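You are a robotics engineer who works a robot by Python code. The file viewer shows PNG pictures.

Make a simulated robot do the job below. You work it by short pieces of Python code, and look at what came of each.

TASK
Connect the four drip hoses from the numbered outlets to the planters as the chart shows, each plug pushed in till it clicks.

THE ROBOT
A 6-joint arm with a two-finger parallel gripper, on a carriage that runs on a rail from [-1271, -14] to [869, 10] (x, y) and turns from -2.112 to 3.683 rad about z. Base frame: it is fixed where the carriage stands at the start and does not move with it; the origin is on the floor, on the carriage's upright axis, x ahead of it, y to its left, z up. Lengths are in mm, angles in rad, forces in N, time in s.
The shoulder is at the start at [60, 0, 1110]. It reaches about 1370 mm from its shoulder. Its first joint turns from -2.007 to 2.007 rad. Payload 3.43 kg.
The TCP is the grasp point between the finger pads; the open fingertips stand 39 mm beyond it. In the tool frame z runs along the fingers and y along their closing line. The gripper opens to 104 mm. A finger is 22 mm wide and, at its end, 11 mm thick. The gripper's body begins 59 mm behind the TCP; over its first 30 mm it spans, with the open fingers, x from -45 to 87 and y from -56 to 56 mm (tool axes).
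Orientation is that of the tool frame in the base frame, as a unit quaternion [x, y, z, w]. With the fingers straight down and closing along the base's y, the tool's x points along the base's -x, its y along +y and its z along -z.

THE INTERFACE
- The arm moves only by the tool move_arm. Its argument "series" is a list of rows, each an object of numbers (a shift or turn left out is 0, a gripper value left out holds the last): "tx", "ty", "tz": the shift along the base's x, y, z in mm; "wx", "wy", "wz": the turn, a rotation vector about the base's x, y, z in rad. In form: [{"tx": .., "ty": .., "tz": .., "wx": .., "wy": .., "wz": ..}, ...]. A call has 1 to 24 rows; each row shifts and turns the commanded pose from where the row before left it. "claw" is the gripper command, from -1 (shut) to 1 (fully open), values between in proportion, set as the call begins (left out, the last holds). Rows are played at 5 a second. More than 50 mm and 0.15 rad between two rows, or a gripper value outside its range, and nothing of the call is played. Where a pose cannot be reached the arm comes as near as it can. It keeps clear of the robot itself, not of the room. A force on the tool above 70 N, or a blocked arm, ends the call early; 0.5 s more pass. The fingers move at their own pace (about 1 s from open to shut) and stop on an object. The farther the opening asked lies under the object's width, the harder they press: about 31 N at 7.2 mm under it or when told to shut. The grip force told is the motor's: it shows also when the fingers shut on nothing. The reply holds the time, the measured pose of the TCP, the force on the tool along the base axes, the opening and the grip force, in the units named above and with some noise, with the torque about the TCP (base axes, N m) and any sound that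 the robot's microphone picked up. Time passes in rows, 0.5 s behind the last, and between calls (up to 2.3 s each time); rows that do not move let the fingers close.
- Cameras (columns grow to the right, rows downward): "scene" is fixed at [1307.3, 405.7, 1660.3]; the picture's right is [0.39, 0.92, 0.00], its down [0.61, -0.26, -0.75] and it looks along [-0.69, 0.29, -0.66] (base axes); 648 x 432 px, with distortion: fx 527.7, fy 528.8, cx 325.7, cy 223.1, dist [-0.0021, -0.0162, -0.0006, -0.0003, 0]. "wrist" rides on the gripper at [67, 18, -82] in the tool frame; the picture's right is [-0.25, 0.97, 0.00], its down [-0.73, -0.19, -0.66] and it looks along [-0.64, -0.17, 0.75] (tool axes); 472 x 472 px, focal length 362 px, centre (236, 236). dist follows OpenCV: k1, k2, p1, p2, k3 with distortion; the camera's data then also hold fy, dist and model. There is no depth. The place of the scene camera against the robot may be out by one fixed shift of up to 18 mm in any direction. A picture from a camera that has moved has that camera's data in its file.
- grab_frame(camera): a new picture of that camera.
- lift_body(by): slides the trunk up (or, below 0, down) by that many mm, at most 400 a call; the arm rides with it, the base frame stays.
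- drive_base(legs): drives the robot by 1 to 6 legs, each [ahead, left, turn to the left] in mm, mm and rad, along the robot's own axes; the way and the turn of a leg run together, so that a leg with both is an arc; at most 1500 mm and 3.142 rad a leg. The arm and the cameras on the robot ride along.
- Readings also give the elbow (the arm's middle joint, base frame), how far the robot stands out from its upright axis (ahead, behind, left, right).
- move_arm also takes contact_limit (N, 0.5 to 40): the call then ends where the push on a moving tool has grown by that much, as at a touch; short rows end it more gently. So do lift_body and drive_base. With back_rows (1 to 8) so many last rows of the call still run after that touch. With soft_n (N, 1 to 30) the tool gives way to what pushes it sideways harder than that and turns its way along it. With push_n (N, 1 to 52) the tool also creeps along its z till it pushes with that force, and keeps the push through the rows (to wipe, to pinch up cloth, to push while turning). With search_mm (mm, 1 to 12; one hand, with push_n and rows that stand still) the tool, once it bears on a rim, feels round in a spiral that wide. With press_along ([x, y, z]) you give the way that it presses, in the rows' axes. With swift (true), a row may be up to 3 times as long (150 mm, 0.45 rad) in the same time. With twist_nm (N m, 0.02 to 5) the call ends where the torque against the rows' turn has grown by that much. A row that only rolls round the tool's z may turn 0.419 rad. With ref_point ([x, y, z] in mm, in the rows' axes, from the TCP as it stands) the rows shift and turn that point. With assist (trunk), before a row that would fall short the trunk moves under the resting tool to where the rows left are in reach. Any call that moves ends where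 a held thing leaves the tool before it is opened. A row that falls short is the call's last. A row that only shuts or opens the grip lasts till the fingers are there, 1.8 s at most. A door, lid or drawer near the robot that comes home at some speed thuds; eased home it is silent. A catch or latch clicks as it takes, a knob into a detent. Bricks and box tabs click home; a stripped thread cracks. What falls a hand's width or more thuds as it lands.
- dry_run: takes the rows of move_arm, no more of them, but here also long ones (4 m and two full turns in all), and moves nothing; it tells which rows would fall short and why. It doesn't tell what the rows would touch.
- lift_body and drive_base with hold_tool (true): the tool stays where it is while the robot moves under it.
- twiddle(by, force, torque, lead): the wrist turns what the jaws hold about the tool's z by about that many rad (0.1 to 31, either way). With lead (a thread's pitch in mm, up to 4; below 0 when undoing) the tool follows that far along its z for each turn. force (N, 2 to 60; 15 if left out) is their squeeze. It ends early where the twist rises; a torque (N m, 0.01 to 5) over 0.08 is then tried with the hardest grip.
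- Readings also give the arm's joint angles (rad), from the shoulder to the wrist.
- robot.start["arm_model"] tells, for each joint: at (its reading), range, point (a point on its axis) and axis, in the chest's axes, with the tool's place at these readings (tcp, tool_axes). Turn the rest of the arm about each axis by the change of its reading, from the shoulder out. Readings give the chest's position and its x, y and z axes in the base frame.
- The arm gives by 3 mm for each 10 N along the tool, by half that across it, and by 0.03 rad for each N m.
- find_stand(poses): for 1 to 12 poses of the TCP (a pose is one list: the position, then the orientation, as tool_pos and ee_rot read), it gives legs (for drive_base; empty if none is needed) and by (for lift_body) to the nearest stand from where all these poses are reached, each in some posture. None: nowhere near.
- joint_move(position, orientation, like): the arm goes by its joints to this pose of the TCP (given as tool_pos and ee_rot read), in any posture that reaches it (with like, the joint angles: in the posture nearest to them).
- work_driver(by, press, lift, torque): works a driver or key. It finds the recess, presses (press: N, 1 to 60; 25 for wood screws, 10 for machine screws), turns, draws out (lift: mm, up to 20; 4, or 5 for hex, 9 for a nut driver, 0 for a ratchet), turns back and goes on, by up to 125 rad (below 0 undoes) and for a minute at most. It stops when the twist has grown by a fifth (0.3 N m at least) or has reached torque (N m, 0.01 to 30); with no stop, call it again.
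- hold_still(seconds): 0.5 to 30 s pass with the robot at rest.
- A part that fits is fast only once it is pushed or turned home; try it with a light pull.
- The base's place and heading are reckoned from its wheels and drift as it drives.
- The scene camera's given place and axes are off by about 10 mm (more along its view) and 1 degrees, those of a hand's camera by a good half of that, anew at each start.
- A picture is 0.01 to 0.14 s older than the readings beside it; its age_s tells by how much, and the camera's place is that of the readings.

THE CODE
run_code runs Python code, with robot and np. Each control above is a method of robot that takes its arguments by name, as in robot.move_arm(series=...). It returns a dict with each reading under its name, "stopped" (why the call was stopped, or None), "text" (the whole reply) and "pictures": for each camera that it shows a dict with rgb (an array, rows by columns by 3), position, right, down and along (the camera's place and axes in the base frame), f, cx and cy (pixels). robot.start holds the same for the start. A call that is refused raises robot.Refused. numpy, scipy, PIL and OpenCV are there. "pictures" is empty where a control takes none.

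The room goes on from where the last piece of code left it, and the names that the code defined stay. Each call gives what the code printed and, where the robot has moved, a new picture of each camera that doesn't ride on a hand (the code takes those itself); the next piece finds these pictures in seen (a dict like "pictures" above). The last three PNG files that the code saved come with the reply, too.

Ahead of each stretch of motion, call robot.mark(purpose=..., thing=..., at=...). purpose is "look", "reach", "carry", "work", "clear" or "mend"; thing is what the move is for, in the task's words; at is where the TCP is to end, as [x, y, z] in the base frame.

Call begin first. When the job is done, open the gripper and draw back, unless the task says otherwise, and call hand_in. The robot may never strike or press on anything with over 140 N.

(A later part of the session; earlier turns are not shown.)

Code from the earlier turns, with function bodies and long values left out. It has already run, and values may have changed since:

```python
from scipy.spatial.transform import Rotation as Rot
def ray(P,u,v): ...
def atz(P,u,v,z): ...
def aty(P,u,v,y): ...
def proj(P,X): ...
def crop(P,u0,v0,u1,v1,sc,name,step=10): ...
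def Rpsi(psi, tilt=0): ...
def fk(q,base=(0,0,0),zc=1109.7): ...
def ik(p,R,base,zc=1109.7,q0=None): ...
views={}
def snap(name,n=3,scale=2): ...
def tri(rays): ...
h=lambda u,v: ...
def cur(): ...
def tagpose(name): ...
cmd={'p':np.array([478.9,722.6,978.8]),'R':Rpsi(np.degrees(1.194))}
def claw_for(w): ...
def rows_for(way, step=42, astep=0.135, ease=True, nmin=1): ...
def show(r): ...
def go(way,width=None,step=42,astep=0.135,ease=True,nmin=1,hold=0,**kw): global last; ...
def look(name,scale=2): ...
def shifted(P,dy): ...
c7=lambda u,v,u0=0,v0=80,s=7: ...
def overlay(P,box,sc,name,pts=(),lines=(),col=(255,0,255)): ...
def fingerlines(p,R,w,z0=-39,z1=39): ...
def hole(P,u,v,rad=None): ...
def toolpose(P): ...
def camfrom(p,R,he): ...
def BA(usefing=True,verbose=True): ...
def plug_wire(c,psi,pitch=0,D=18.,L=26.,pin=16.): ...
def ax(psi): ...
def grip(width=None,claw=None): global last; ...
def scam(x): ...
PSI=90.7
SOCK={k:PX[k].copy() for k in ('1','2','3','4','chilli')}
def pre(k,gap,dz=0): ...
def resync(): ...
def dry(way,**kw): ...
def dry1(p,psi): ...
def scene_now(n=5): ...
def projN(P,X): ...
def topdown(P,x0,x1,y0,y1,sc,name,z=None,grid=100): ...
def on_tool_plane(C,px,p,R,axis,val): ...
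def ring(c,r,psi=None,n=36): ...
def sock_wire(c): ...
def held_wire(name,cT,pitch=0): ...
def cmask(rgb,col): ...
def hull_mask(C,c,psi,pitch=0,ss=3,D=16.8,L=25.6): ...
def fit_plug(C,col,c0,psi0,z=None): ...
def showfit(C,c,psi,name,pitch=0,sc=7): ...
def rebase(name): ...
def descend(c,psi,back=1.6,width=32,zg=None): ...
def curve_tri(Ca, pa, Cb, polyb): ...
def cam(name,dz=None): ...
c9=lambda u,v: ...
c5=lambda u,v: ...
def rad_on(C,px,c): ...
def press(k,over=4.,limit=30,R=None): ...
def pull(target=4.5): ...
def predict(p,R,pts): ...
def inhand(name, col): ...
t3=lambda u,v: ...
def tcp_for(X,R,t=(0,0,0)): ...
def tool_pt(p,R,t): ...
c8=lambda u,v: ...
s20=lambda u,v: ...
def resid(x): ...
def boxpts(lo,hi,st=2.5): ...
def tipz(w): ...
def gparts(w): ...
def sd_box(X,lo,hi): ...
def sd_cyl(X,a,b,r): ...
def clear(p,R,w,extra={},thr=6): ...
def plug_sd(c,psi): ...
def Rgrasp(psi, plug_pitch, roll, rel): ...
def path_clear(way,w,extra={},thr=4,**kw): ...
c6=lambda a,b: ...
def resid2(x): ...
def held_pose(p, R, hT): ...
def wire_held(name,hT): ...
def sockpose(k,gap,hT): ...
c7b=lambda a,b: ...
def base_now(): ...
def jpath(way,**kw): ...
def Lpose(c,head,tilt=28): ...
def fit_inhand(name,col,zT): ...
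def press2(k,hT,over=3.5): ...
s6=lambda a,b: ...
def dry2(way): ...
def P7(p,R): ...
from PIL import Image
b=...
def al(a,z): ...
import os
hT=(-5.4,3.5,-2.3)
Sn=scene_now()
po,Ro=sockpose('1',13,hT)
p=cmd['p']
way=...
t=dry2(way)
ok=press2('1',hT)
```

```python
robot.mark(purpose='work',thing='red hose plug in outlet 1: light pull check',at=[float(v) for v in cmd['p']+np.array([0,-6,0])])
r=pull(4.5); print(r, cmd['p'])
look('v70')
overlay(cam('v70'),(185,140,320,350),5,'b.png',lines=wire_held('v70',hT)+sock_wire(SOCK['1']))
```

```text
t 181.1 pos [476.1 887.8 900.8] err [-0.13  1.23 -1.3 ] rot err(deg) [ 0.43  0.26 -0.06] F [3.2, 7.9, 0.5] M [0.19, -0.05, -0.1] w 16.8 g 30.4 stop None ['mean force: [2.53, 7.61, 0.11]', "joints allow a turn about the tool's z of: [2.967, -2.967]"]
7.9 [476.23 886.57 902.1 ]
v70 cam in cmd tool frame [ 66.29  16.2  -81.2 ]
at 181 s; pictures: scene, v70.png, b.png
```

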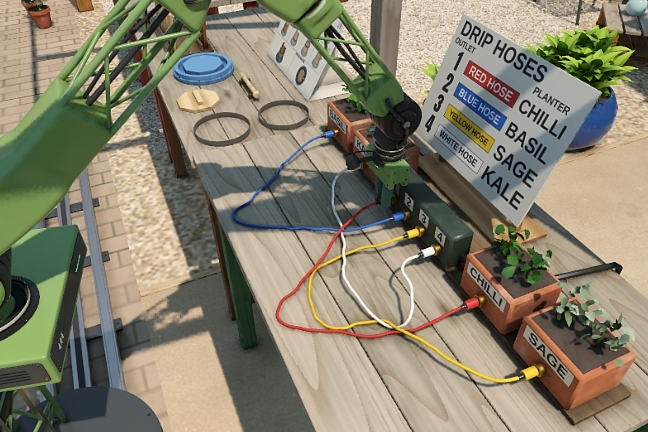

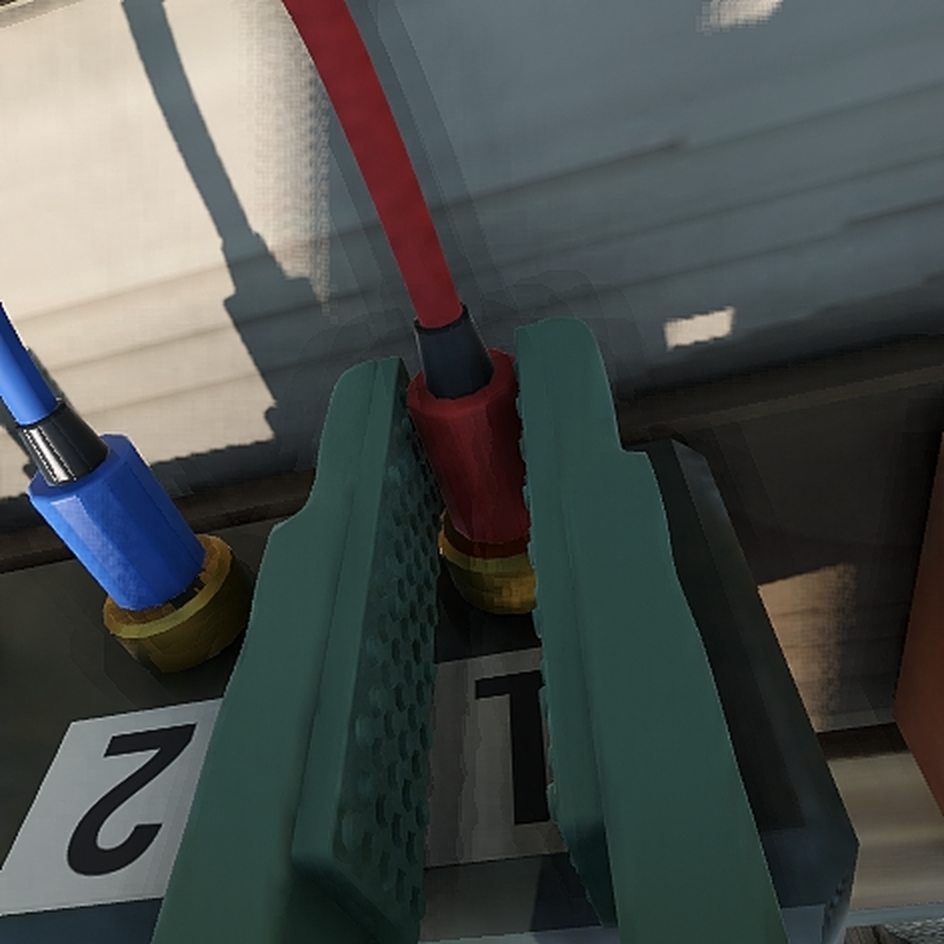

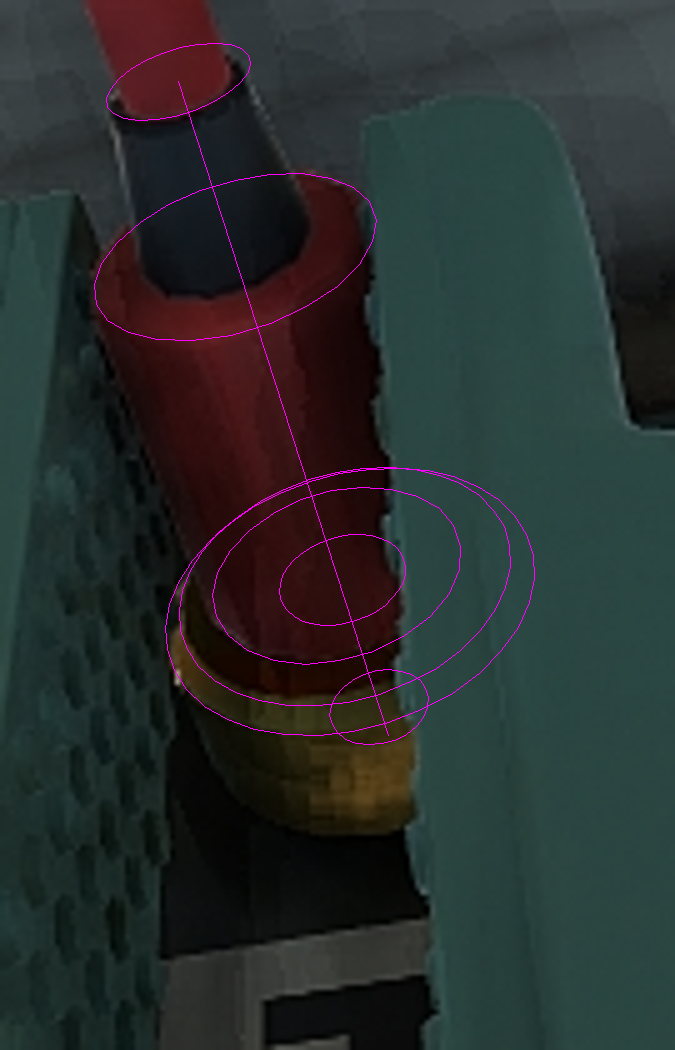

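```python
L=[]
for k,v in views.items():
    try:
        p,R=toolpose(v)
    except Exception as e: continue
    if abs(p[0]-815)<40 and p[1]>830:
        z=R.apply([0,0,1]); print(k,p.round(1),'tilt %.1f'%np.degrees(np.arcsin(z[1])), [kk for kk in v.keys() if kk not in ('rgb',)] if not L else '')
        L.append(k)
for k in L:
    v=views[k]
    print(k,{kk:(np.round(v[kk],1) if not isinstance(v[kk],(dict,str,Rot)) else '..') for kk in v if kk not in('rgb','position','right','down','along','f','cx','cy')})
```

```text
v22 [816.1 867.2 904.7] tilt 0.2 ['position', 'right', 'down', 'along', 'f', 'cx', 'cy', 'age_s', 'tp', 'tR', 'cp', 'cR', 'width']
v23 [814.3 894.2 906.3] tilt 1.7 
v24 [813.8 890.2 907.1] tilt 0.8 
v25 [813.8 897.2 908.1] tilt 2.5 
v26 [810.3 898.6 908. ] tilt 1.9 
v27 [814.7 890.9 900. ] tilt 14.1 
v28 [814.8 891.1 899.7] tilt 14.1 
v29 [814.6 890.3 898.9] tilt 14.3 
v22 {'age_s': np.float64(0.0), 'tp': array([815.1, 866.3, 904.5]), 'tR': '..', 'cp': array([815.5, 866.7, 903.8]), 'cR': '..', 'width': np.float64(17.3)}
v23 {'age_s': np.float64(0.0), 'tp': array([814.2, 894. , 906.7]), 'tR': '..', 'cp': array([815. , 900.8, 904.5]), 'cR': '..', 'width': np.float64(16.6)}
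v24 {'age_s': np.float64(0.0), 'tp': array([813.7, 889.9, 907.5]), 'tR': '..', 'cp': array([814.4, 892.3, 905.7]), 'cR': '..', 'width': np.float64(16.6)}
v25 {'age_s': np.float64(0.0), 'tp': array([814.2, 896.9, 907.9]), 'tR': '..', 'cp': array([813.7, 899.8, 907.3]), 'cR': '..', 'width': np.float64(17.4)}
v26 {'age_s': np.float64(0.0), 'tp': array([809.6, 898.9, 907.5]), 'tR': '..', 'cp': array([813.7, 899.8, 907.3]), 'cR': '..', 'width': np.float64(30.2)}
v27 {'age_s': np.float64(0.0), 'tp': array([814.7, 890. , 899.4]), 'tR': '..', 'cp': array([815.1, 890.3, 899.8]), 'cR': '..', 'width': np.float64(30.2)}
v28 {'age_s': np.float64(0.0), 'tp': array([814.8, 890.2, 899.1]), 'tR': '..', 'cp': array([815.1, 890.3, 899.8]), 'cR': '..', 'width': np.float64(16.9)}
v29 {'age_s': np.float64(0.0), 'tp': array([814.9, 890.1, 899.1]), 'tR': '..', 'cp': array([815.2, 888.3, 899.8]), 'cR': '..', 'width': np.float64(16.9)}
at 181 s; pictures: none, as the robot has not moved
```

```python
from PIL import ImageDraw
W=Image.new('RGB',(4*360,2*560))
for i,k in enumerate(L+['v70']):
    im=Image.fromarray(views[k]['rgb']).crop((190,160,310,345)).resize((360,555),Image.LANCZOS)
    a=np.asarray(im).astype(float); a=255*(a/255)**0.7; im=Image.fromarray(a.astype(np.uint8))
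    ImageDraw.Draw(im).text((5,5),k,fill=(255,0,255))
    if i<8: W.paste(im,(360*(i%4),560*(i//4)))
W.save('b.png')
Sn=scene_now()
overlay(Sn,(455,285,500,320),18,'c.png',lines=sock_wire(SOCK['chilli'])+plug_wire(SOCK['chilli']-13*ax(PSI),PSI,D=16.6,L=25))
```

```text
at 181 s; pictures: b.png, c.png
```

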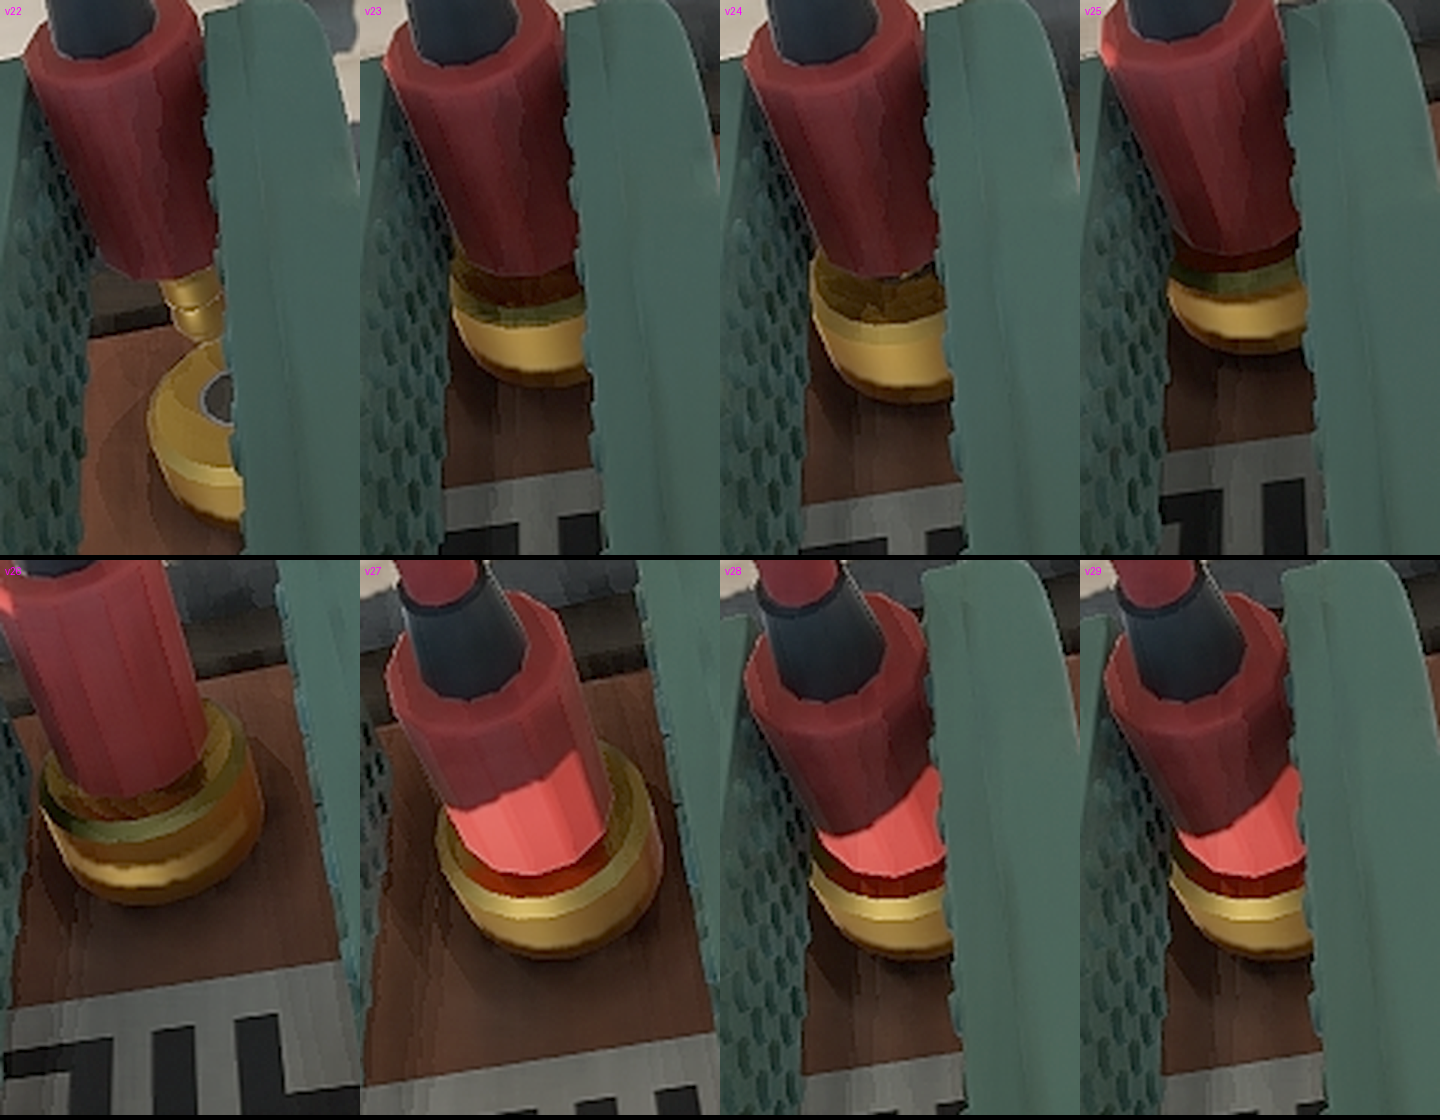

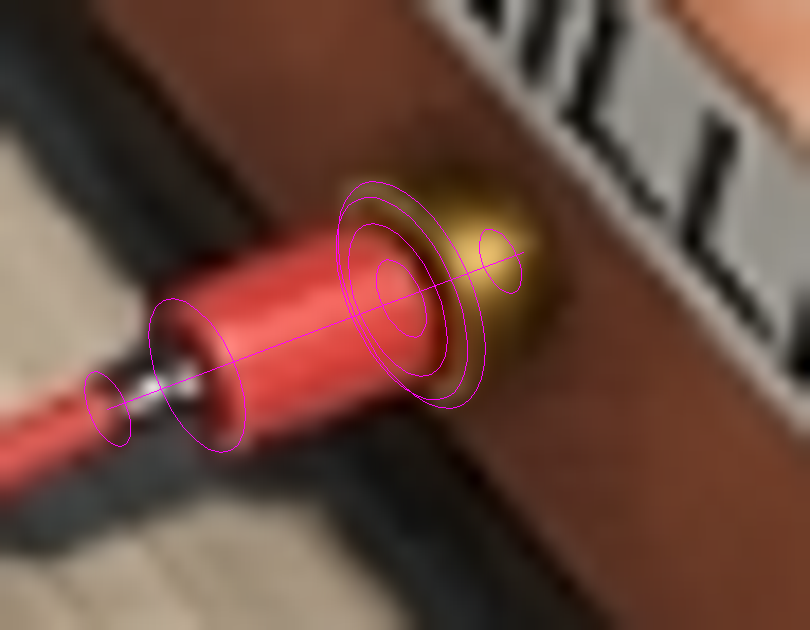

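```python
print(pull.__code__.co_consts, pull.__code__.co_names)
p=cmd['p'].copy(); R=cmd['R']
up=p+np.array([0,-2,34.])
Rc=Rpsi(PSI,14)
gc=tcp_for(SOCK['chilli']-13*ax(PSI),Rc,(-1.5,0,2.5)); print(gc)
hc=gc+Rc.apply([0,0,-33.])
way=[(up,R),(np.array([545,858,952.]),Rpsi(PSI,3)),(np.array([760,860,950.]),Rpsi(PSI,13)),(hc,Rc)]
t=dry2(way+[(gc,Rc)]); print(t)
robot.mark(purpose='clear',thing='red hose plug in outlet 1',at=[float(v) for v in up])
grip(width=31)
go(way[:1])
look('v71')
if 'every row' in t:
    rebase('v71')
    robot.mark(purpose='reach',thing='red hose plug in the chilli planter (pull check)',at=[float(v) for v in gc])
    go(way[1:],hold=1)
    look('v72')
    overlay(cam('v72'),(185,90,320,260),6,'b.png',lines=sock_wire(SOCK['chilli'])+plug_wire(SOCK['chilli']-13*ax(PSI),PSI,D=16.6,L=25))
```

```text
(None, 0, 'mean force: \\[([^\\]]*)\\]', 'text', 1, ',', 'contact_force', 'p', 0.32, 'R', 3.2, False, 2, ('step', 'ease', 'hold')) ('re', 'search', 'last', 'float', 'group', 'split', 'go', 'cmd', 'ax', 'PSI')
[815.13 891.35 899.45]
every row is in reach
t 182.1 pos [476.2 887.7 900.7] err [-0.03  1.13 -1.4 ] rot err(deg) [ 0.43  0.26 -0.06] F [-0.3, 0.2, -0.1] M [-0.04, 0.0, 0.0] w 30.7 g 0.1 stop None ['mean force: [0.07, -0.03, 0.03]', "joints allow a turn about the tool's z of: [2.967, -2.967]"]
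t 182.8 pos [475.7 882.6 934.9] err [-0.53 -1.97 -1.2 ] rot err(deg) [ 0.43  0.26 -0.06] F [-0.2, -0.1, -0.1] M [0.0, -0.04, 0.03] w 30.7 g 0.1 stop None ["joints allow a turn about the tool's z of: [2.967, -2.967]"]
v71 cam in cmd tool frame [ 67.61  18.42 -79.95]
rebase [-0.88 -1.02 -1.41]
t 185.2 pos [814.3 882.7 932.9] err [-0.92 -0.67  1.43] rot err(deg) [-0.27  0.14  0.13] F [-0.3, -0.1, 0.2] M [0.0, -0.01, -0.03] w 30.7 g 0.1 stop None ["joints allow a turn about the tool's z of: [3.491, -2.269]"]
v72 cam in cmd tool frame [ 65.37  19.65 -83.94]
at 185 s; pictures: scene, v71.png, v72.png, b.png
```

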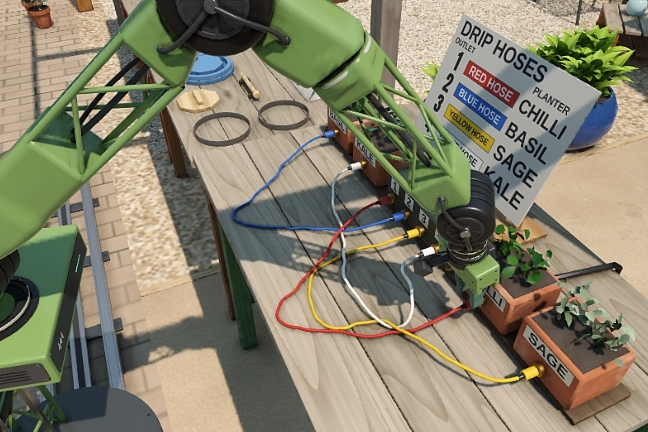

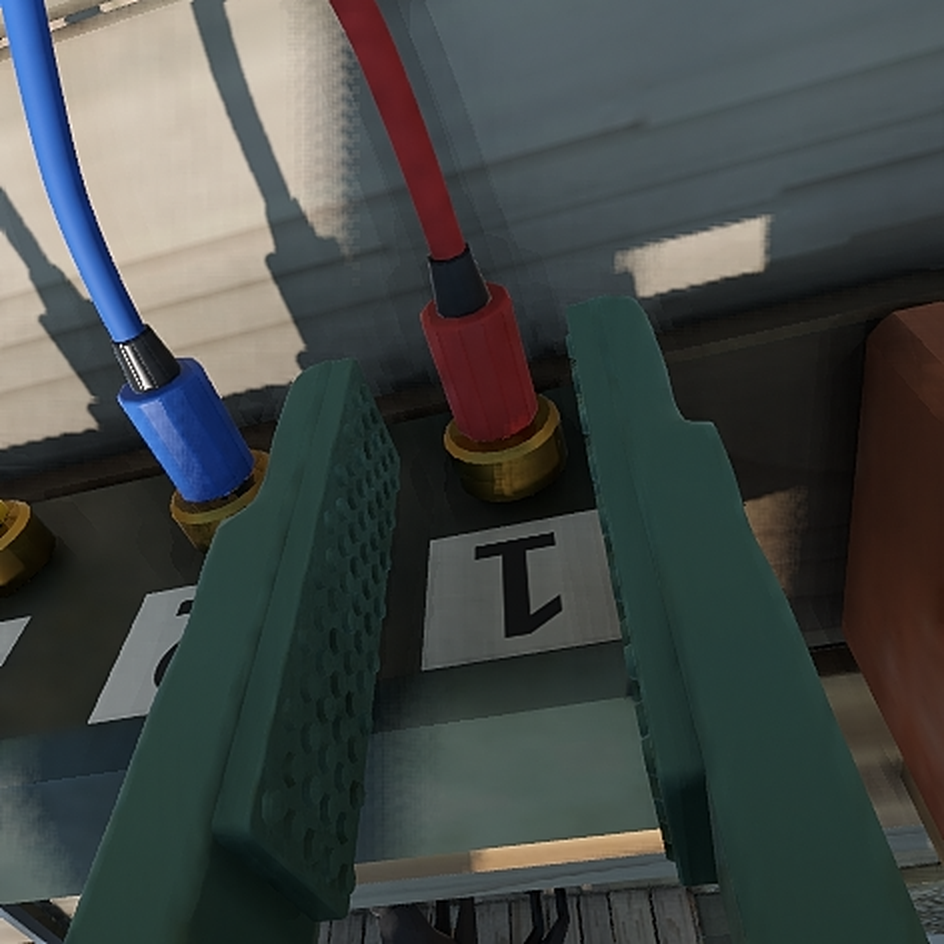

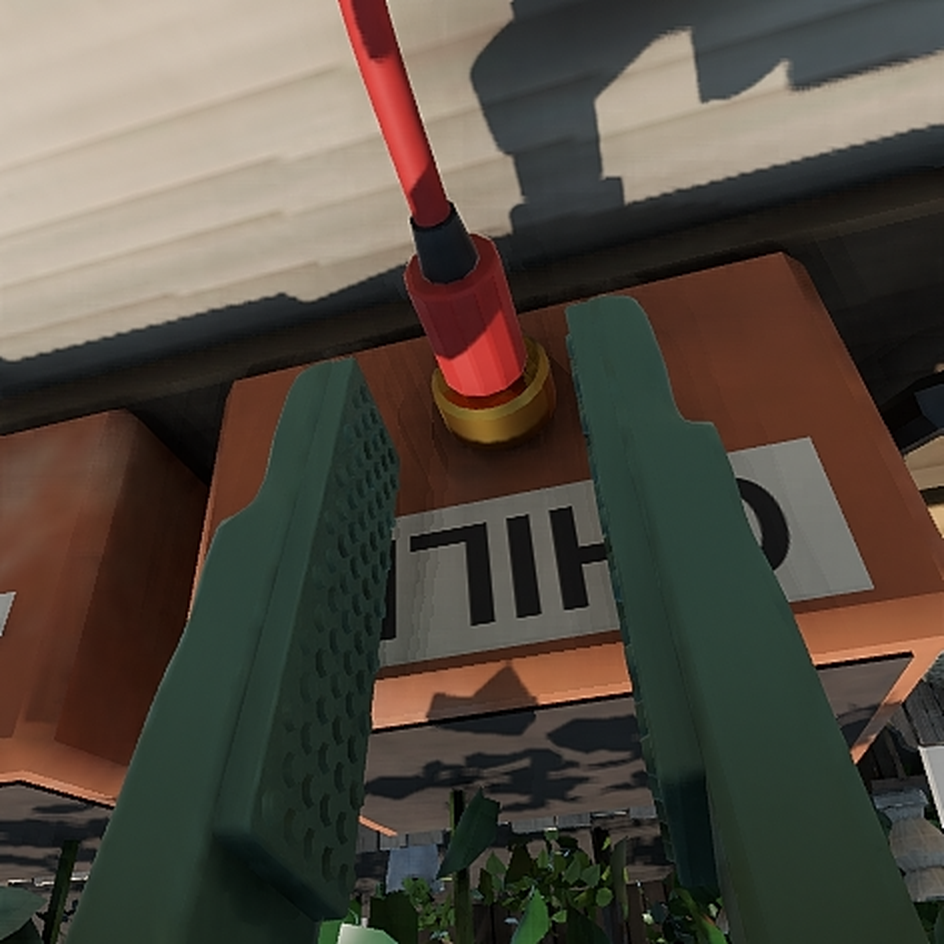

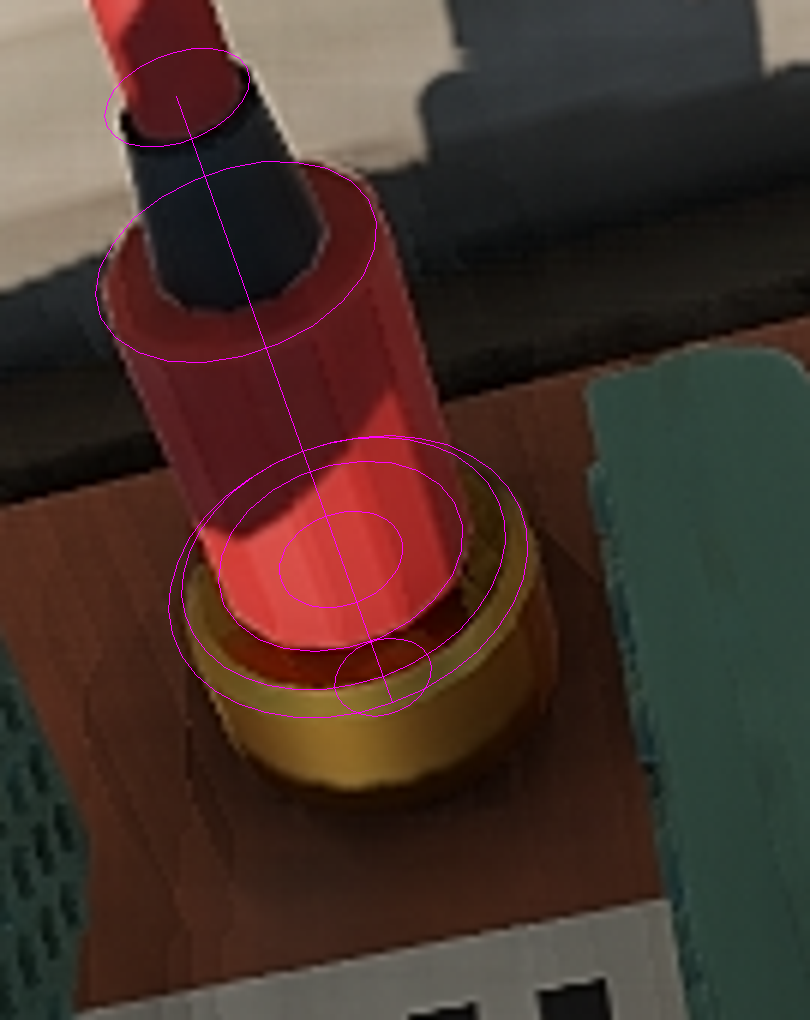

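```python
rebase('v72')
SOCK['chilli']=np.array([814.2,909.8,897.8])
gc=tcp_for(SOCK['chilli']-13*ax(PSI),Rc,(-1.5,0,2.5))
go([(gc,Rc)],step=14)
grip(claw=-1)
look('v73')
```

```text
rebase [-1.71  0.07  1.63]
t 186.4 pos [815.5 890.7 899.5] err [ 1.07 -0.65  0.05] rot err(deg) [-0.19  0.22  0.14] F [-0.2, -0.5, 0.0] M [0.01, 0.01, 0.04] w 30.7 g 0.0 stop None ["joints allow a turn about the tool's z of: [3.665, -2.269]"]
t 187.2 pos [815.5 891.  899.8] err [ 1.07 -0.35  0.35] rot err(deg) [-0.12  0.62  0.19] F [-3.4, -0.9, 0.1] M [0.0, 0.01, 0.06] w 16.6 g 30.8 stop None ['mean force: [-1.4, -0.03, -0.03]', "joints allow a turn about the tool's z of: [3.665, -2.269]"]
v73 cam in cmd tool frame [ 68.4   16.18 -81.42]
at 187 s; pictures: scene, v73.png
```

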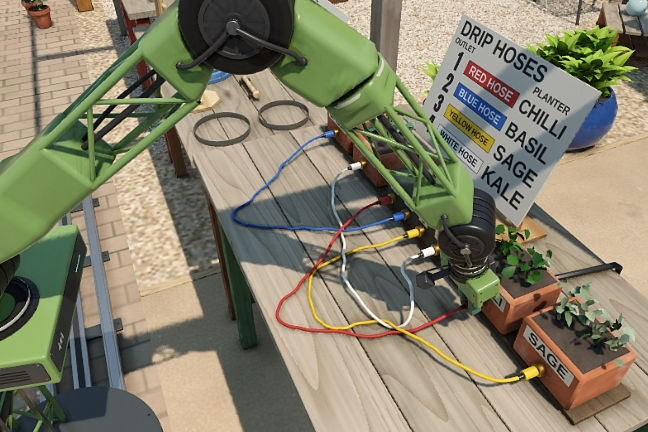

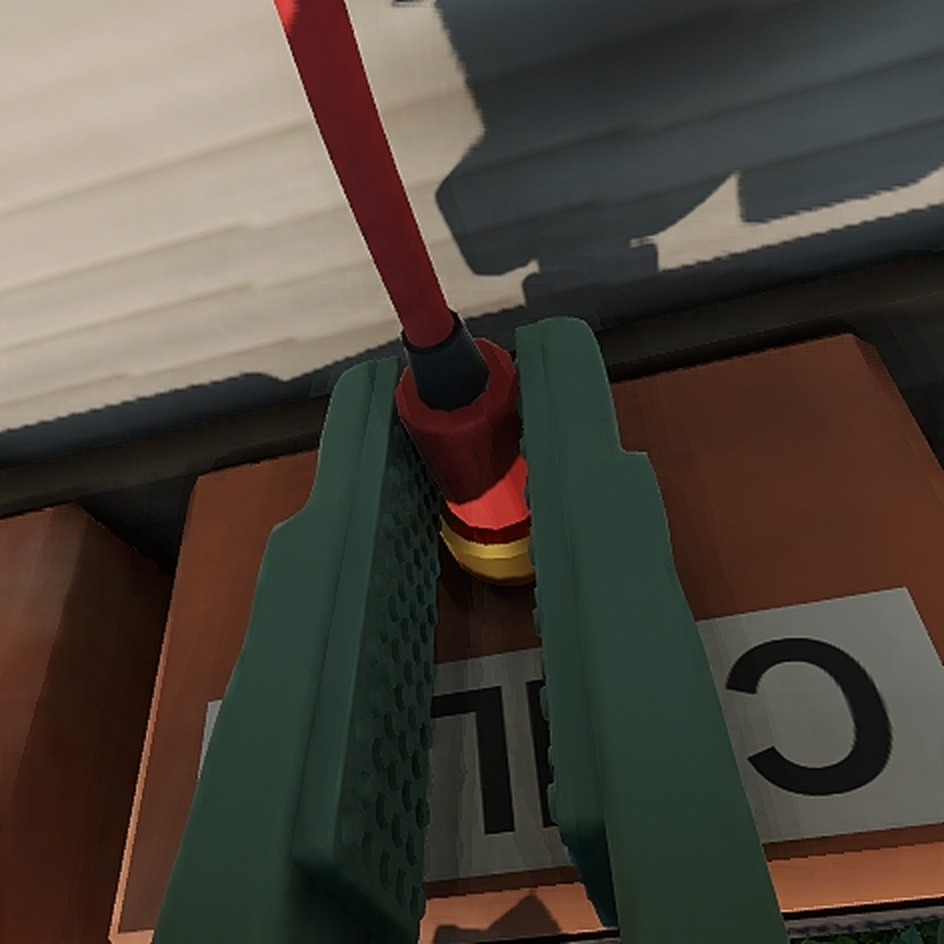

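```python
robot.mark(purpose='work',thing='red hose plug in the chilli planter: light pull check',at=[float(v) for v in cmd['p']+np.array([0,-2.8,0])])
r=pull(8.5); print(r,cmd['p'])
look('v74')
W=Image.new('RGB',(2*600,925))
for i,k in enumerate(['v73','v74']):
    im=Image.fromarray(views[k]['rgb']).crop((190,150,310,335)).resize((600,925),Image.LANCZOS)
    a=np.asarray(im).astype(float); a=255*(a/255)**0.7; W.paste(Image.fromarray(a.astype(np.uint8)),(600*i,0))
W.save('b.png')
```

```text
t 187.9 pos [815.6 890.8 899.7] err [1.14 2.18 0.25] rot err(deg) [0.13 0.55 0.18] F [-3.7, 9.0, 0.7] M [0.09, 0.03, 0.09] w 16.6 g 31.1 stop None ['mean force: [-2.97, 8.07, -0.17]', "joints allow a turn about the tool's z of: [3.665, -2.269]"]
9.0 [814.46 888.62 899.45]
v74 cam in cmd tool frame [ 66.05  17.78 -81.14]
at 188 s; pictures: scene, v74.png, b.png
```

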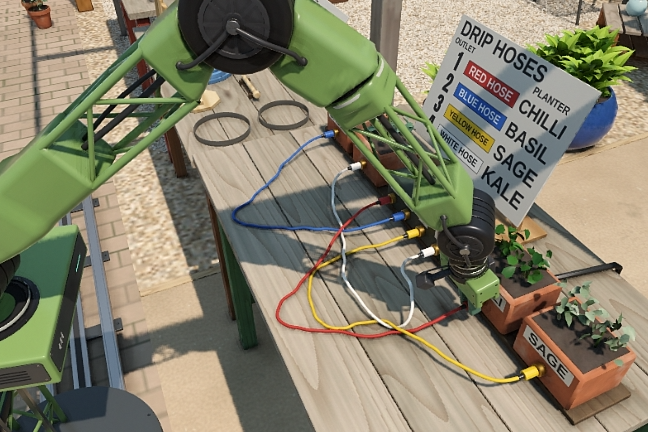

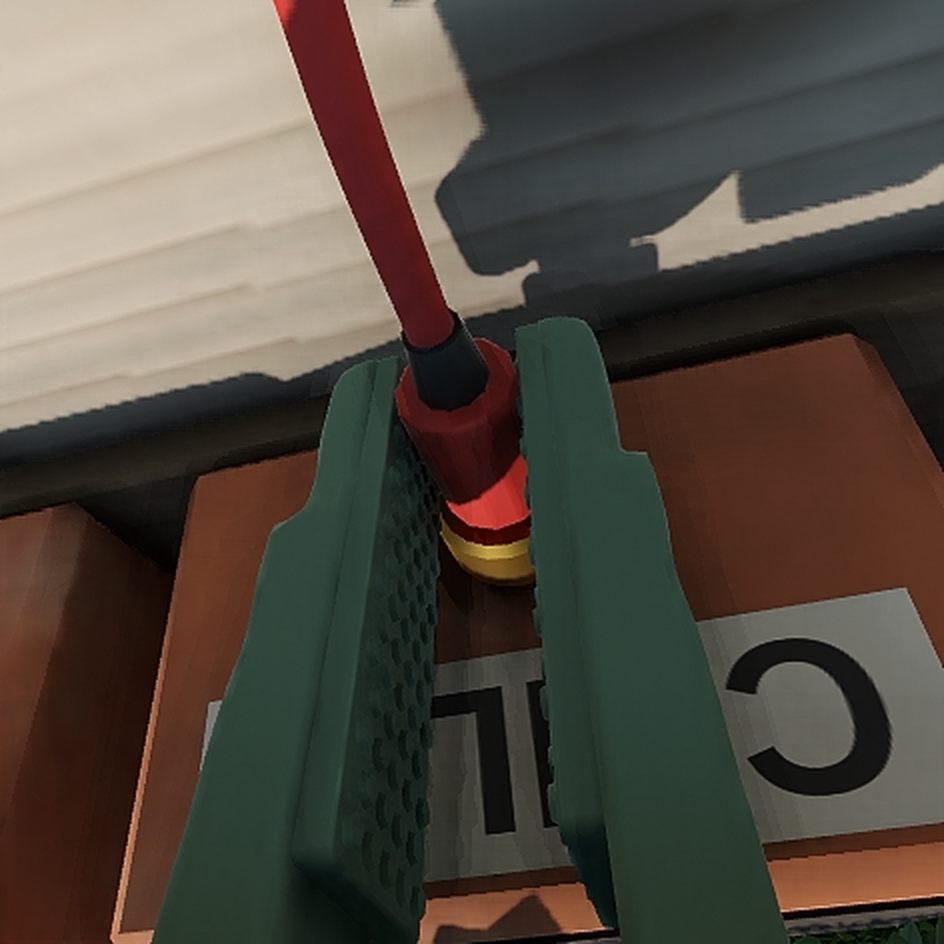

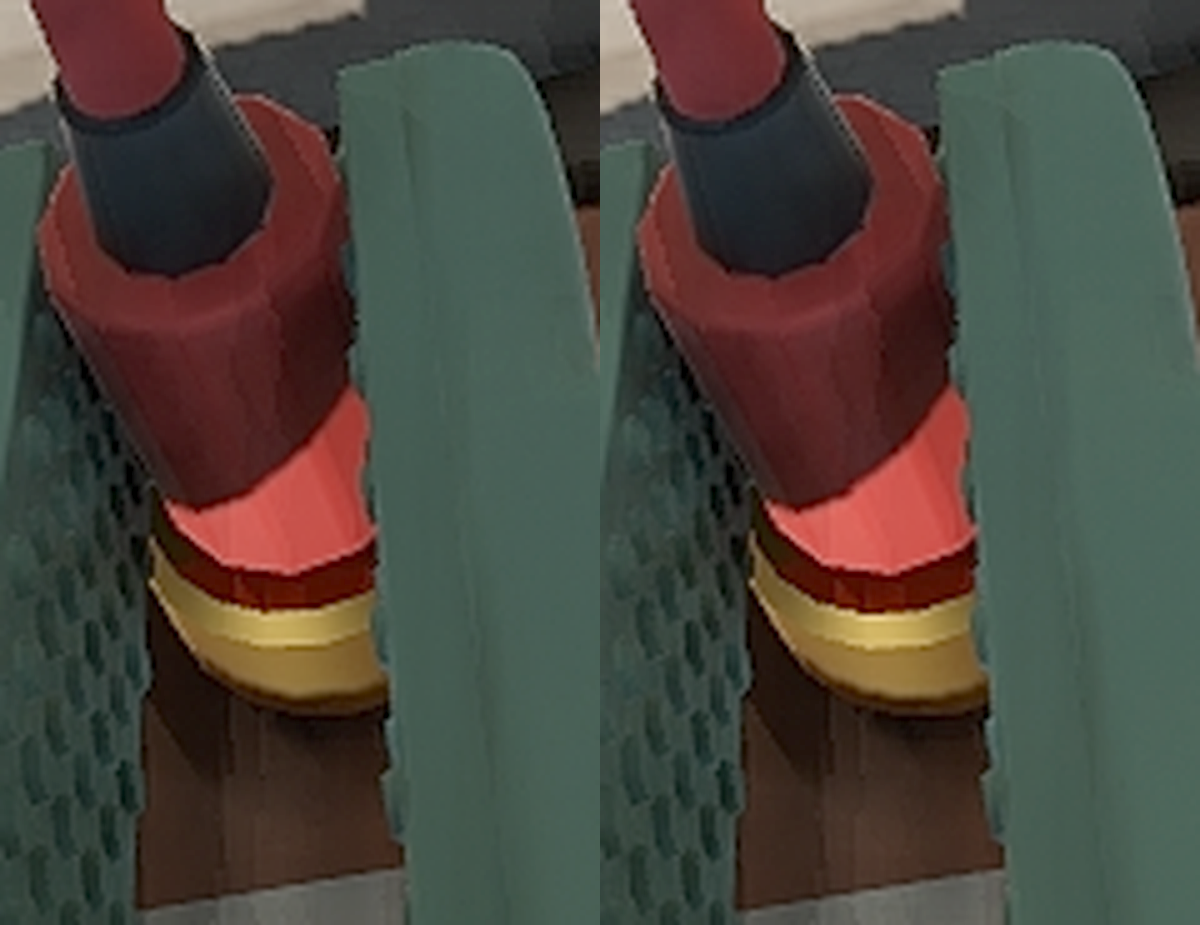

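```python
p=cmd['p'].copy(); R=cmd['R']
up=p+R.apply([0,0,-36.])
fin=np.array([690,640,1040.]); Rf=Rpsi(100,24)
way=[(np.array([795,830,985.]),Rpsi(93,17)),(fin,Rf)]
t=dry2([(up,R)]+way); print(t)
robot.mark(purpose='clear',thing='red hose plug in the chilli planter',at=[float(v) for v in fin])
grip(width=34)
if 'every row' in t:
    go([(up,R)]+way,hold=1)
else:
    go([(up,R)])
look('v75')
```

```text
every row is in reach
t 189.3 pos [815.3 890.9 899.6] err [0.84 2.28 0.15] rot err(deg) [0.21 0.63 0.19] F [0.4, 0.5, 0.4] M [-0.01, 0.02, -0.02] w 33.5 g 0.0 stop None ['mean force: [-0.08, -0.15, -0.05]', "joints allow a turn about the tool's z of: [3.665, -2.269]"]
t 191.7 pos [ 689.8  639.8 1038.2] err [-0.2 -0.2 -1.8] rot err(deg) [ 0.16  0.13 -0.02] F [-0.6, 0.4, 0.5] M [0.04, 0.04, 0.02] w 33.5 g 0.1 stop None ["joints allow a turn about the tool's z of: [4.712, -1.222]"]
v75 cam in cmd tool frame [ 66.54  18.77 -81.07]
at 192 s; pictures: scene, v75.png
```

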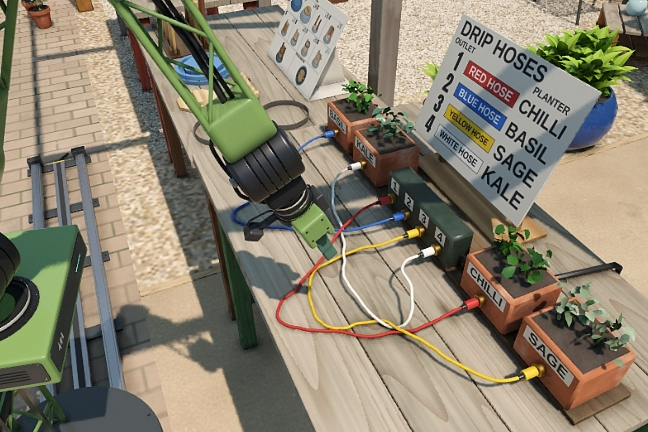

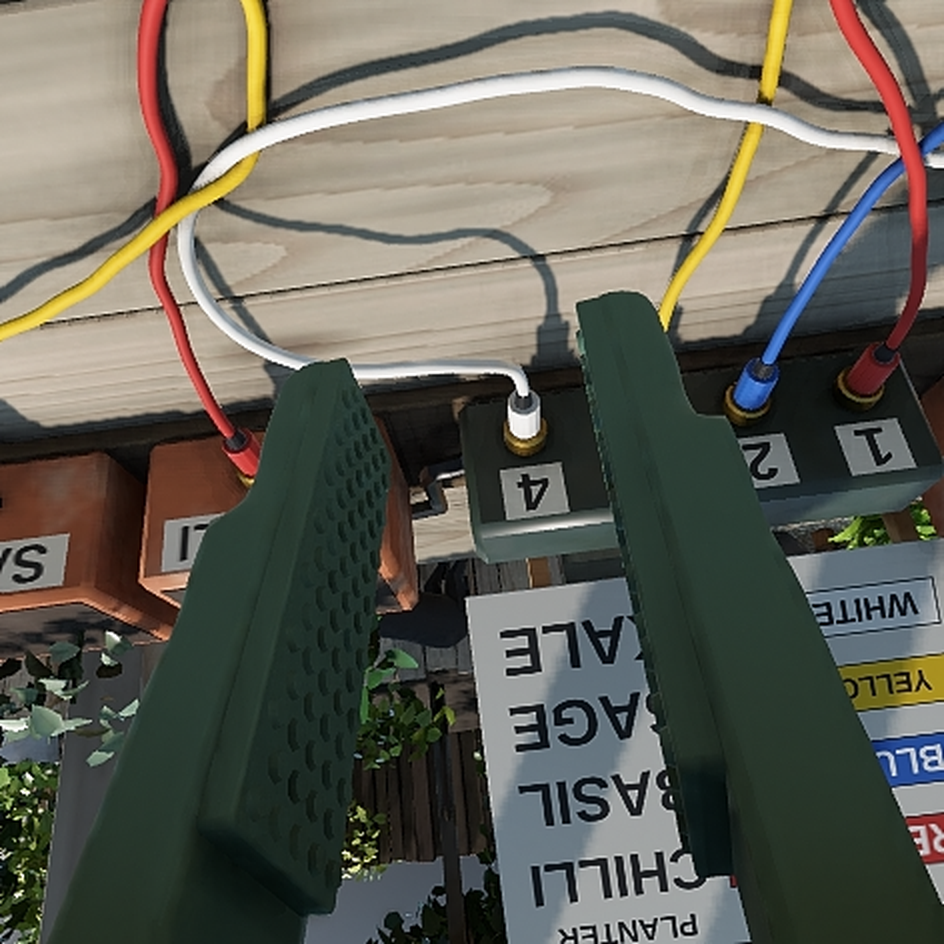

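```python
Sn=scene_now()
def proj(C,X):
    try: return project(C,X)
    except Exception: return None
cen={'basil':(332,134),'kale':(357,166),'1':(387,199),'2':(402,216),'3':(415,233),'4':(431,251),'chilli':(474,302),'sage':(532,372)}
W=Image.new('RGB',(4*384,2*320))
for i,(k,(u,v)) in enumerate(cen.items()):
    overlay(Sn,(u-18,v-14,u+14,v+12),12,'t.png',lines=plug_wire(SOCK[k]-13*ax(PSI),PSI,D=16.6,L=25))
    im=Image.open('t.png').copy(); ImageDraw.Draw(im).text((5,5),k,fill=(255,255,255)); W.paste(im,(384*(i%4),320*(i//4)))
os.remove('t.png'); W.save('b.png')
a=robot.start['pictures']['scene']['rgb']; b=robot.grab_frame(camera='scene')['pictures']['scene']['rgb']
Image.fromarray(np.vstack([a[:,160:],b[:,160:]])).resize((488*3//2,864*3//2),Image.LANCZOS).save('c.png')
overlay(cam('v75'),(230,160,472,240),6,'d.png',lines=[])
```

```text
Traceback (most recent call last):
  File "code120", line 8, in <module>
    overlay(Sn,(u-18,v-14,u+14,v+12),12,'t.png',lines=plug_wire(SOCK[k]-13*ax(PSI),PSI,D=16.6,L=25))
    ~~~~~~~^^^^^^^^^^^^^^^^^^^^^^^^^^^^^^^^^^^^^^^^^^^^^^^^^^^^^^^^^^^^^^^^^^^^^^^^^^^^^^^^^^^^^^^^^
  File "code14", line 10, in overlay
    for A,B in lines: d.line([t(A),t(B)],fill=col)
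                              ~^^^
  File "code14", line 7, in <lambda>
    t=lambda X:tuple((proj(P,X)+.5-np.array(box[:2]))*sc)
                      ~~~~~~~~~^~~
TypeError: unsupported operand type(s) for +: 'NoneType' and 'float'
at 192 s; pictures: t.png
```

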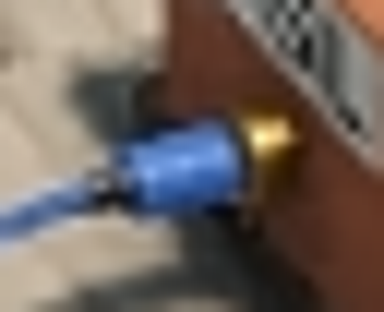

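```python
print({k:v for k,v in Sn.items() if k!='rgb'})
def proj(P,X):
    d=np.asarray(X,float)-np.asarray(P['position'])
    z=d@np.asarray(P['along']); x=d@np.asarray(P['right'])/z; y=d@np.asarray(P['down'])/z
    if P.get('dist') is not None:
        k1,k2,p1,p2,k3=P['dist']; r2=x*x+y*y; s=1+k1*r2+k2*r2**2+k3*r2**3
        x,y=x*s+2*p1*x*y+p2*(r2+2*x*x), y*s+p1*(r2+2*y*y)+2*p2*x*y
    return np.array([P['cx']+P['f']*x,P['cy']+P.get('fy',P['f'])*y])
W=Image.new('RGB',(4*384,2*320))
for i,(k,(u,v)) in enumerate(cen.items()):
    overlay(Sn,(u-18,v-14,u+14,v+12),12,'t.png',lines=plug_wire(SOCK[k]-13*ax(PSI),PSI,D=16.6,L=25))
    im=Image.open('t.png').copy(); ImageDraw.Draw(im).text((5,5),k,fill=(255,255,255)); W.paste(im,(384*(i%4),320*(i//4)))
os.remove('t.png'); W.save('b.png')
a=robot.start['pictures']['scene']['rgb']; b=robot.grab_frame(camera='scene')['pictures']['scene']['rgb']
Image.fromarray(np.vstack([a[:,160:],b[:,160:]])).resize((488*3//2,864*3//2),Image.LANCZOS).save('c.png')
overlay(cam('v75'),(230,160,472,240),6,'d.png',lines=[])
```

```text
{'position': array([1306.69,  400.16, 1661.3 ]), 'right': array([ 0.39,  0.92, -0.01]), 'down': array([ 0.6 , -0.26, -0.75]), 'along': array([-0.7 ,  0.29, -0.66]), 'f': 527.7, 'cx': 325.7, 'cy': 223.1, 'fy': 528.8, 'dist': array([-0.  , -0.02, -0.  , -0.  ,  0.  ]), 'model': 'radial', 'age_s': 0.031}
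at 192 s; pictures: b.png, c.png, d.png
```

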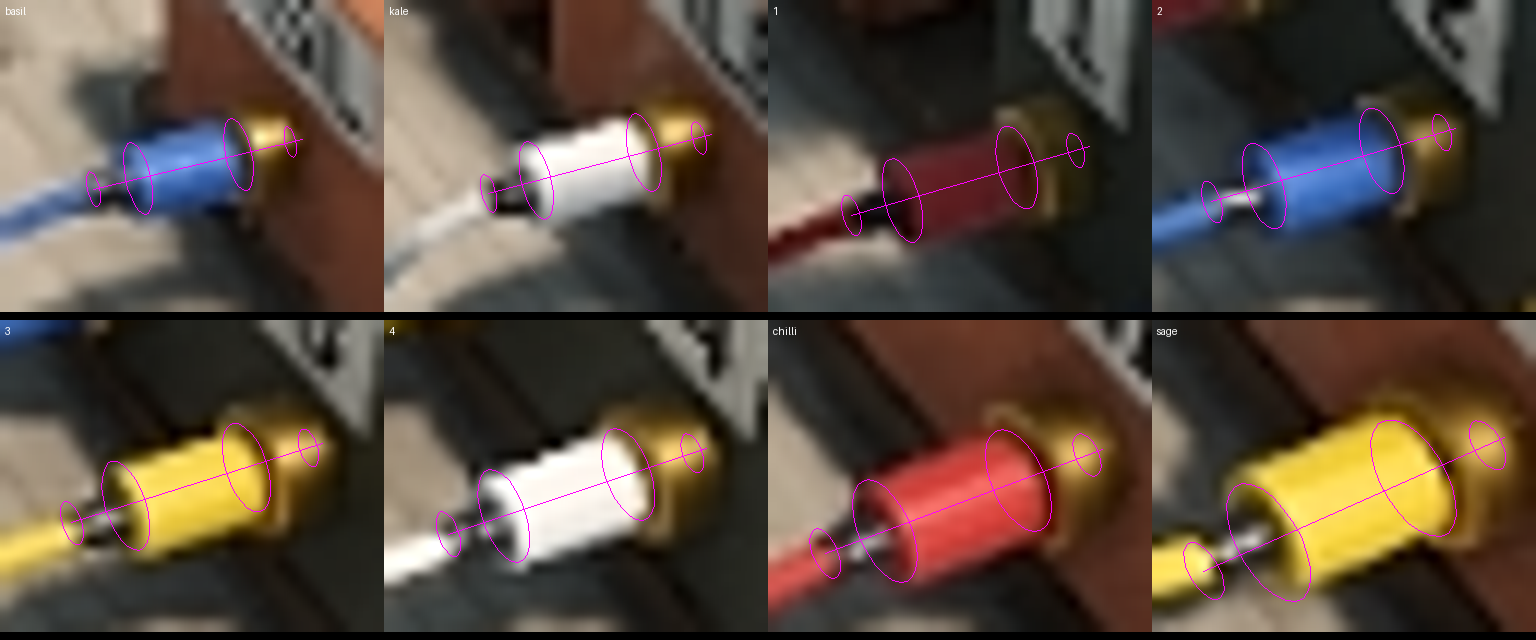

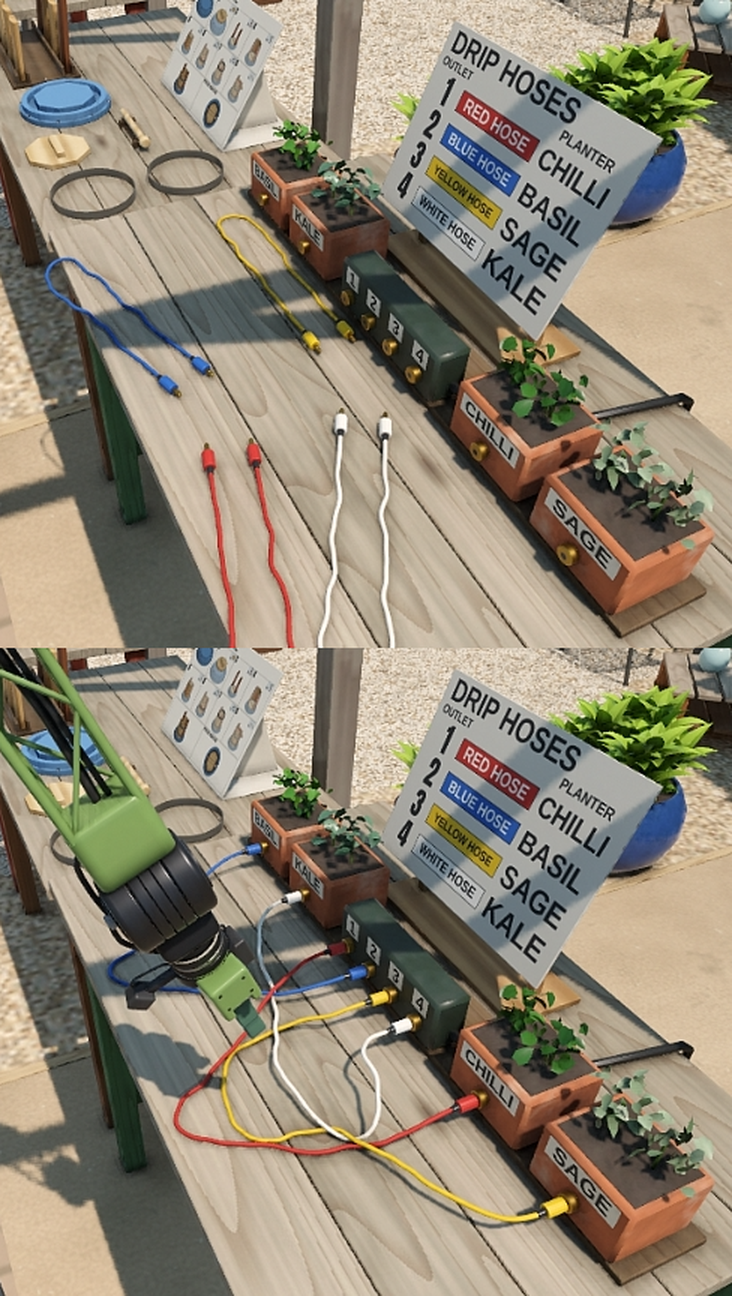

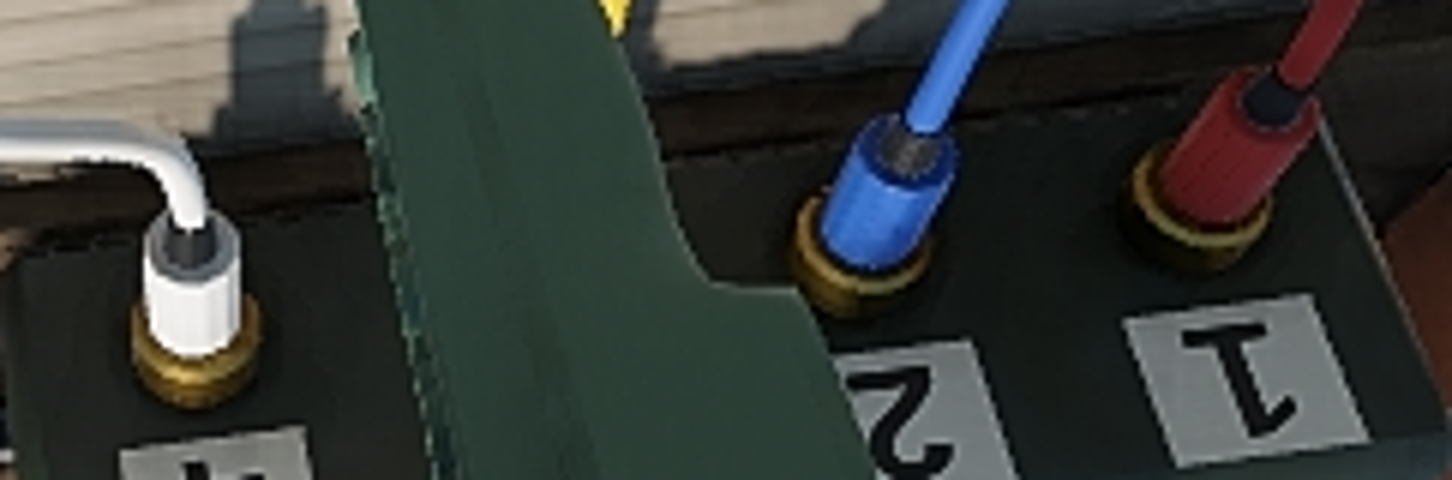

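Request:
hand_in()

```text
Handed in.
```

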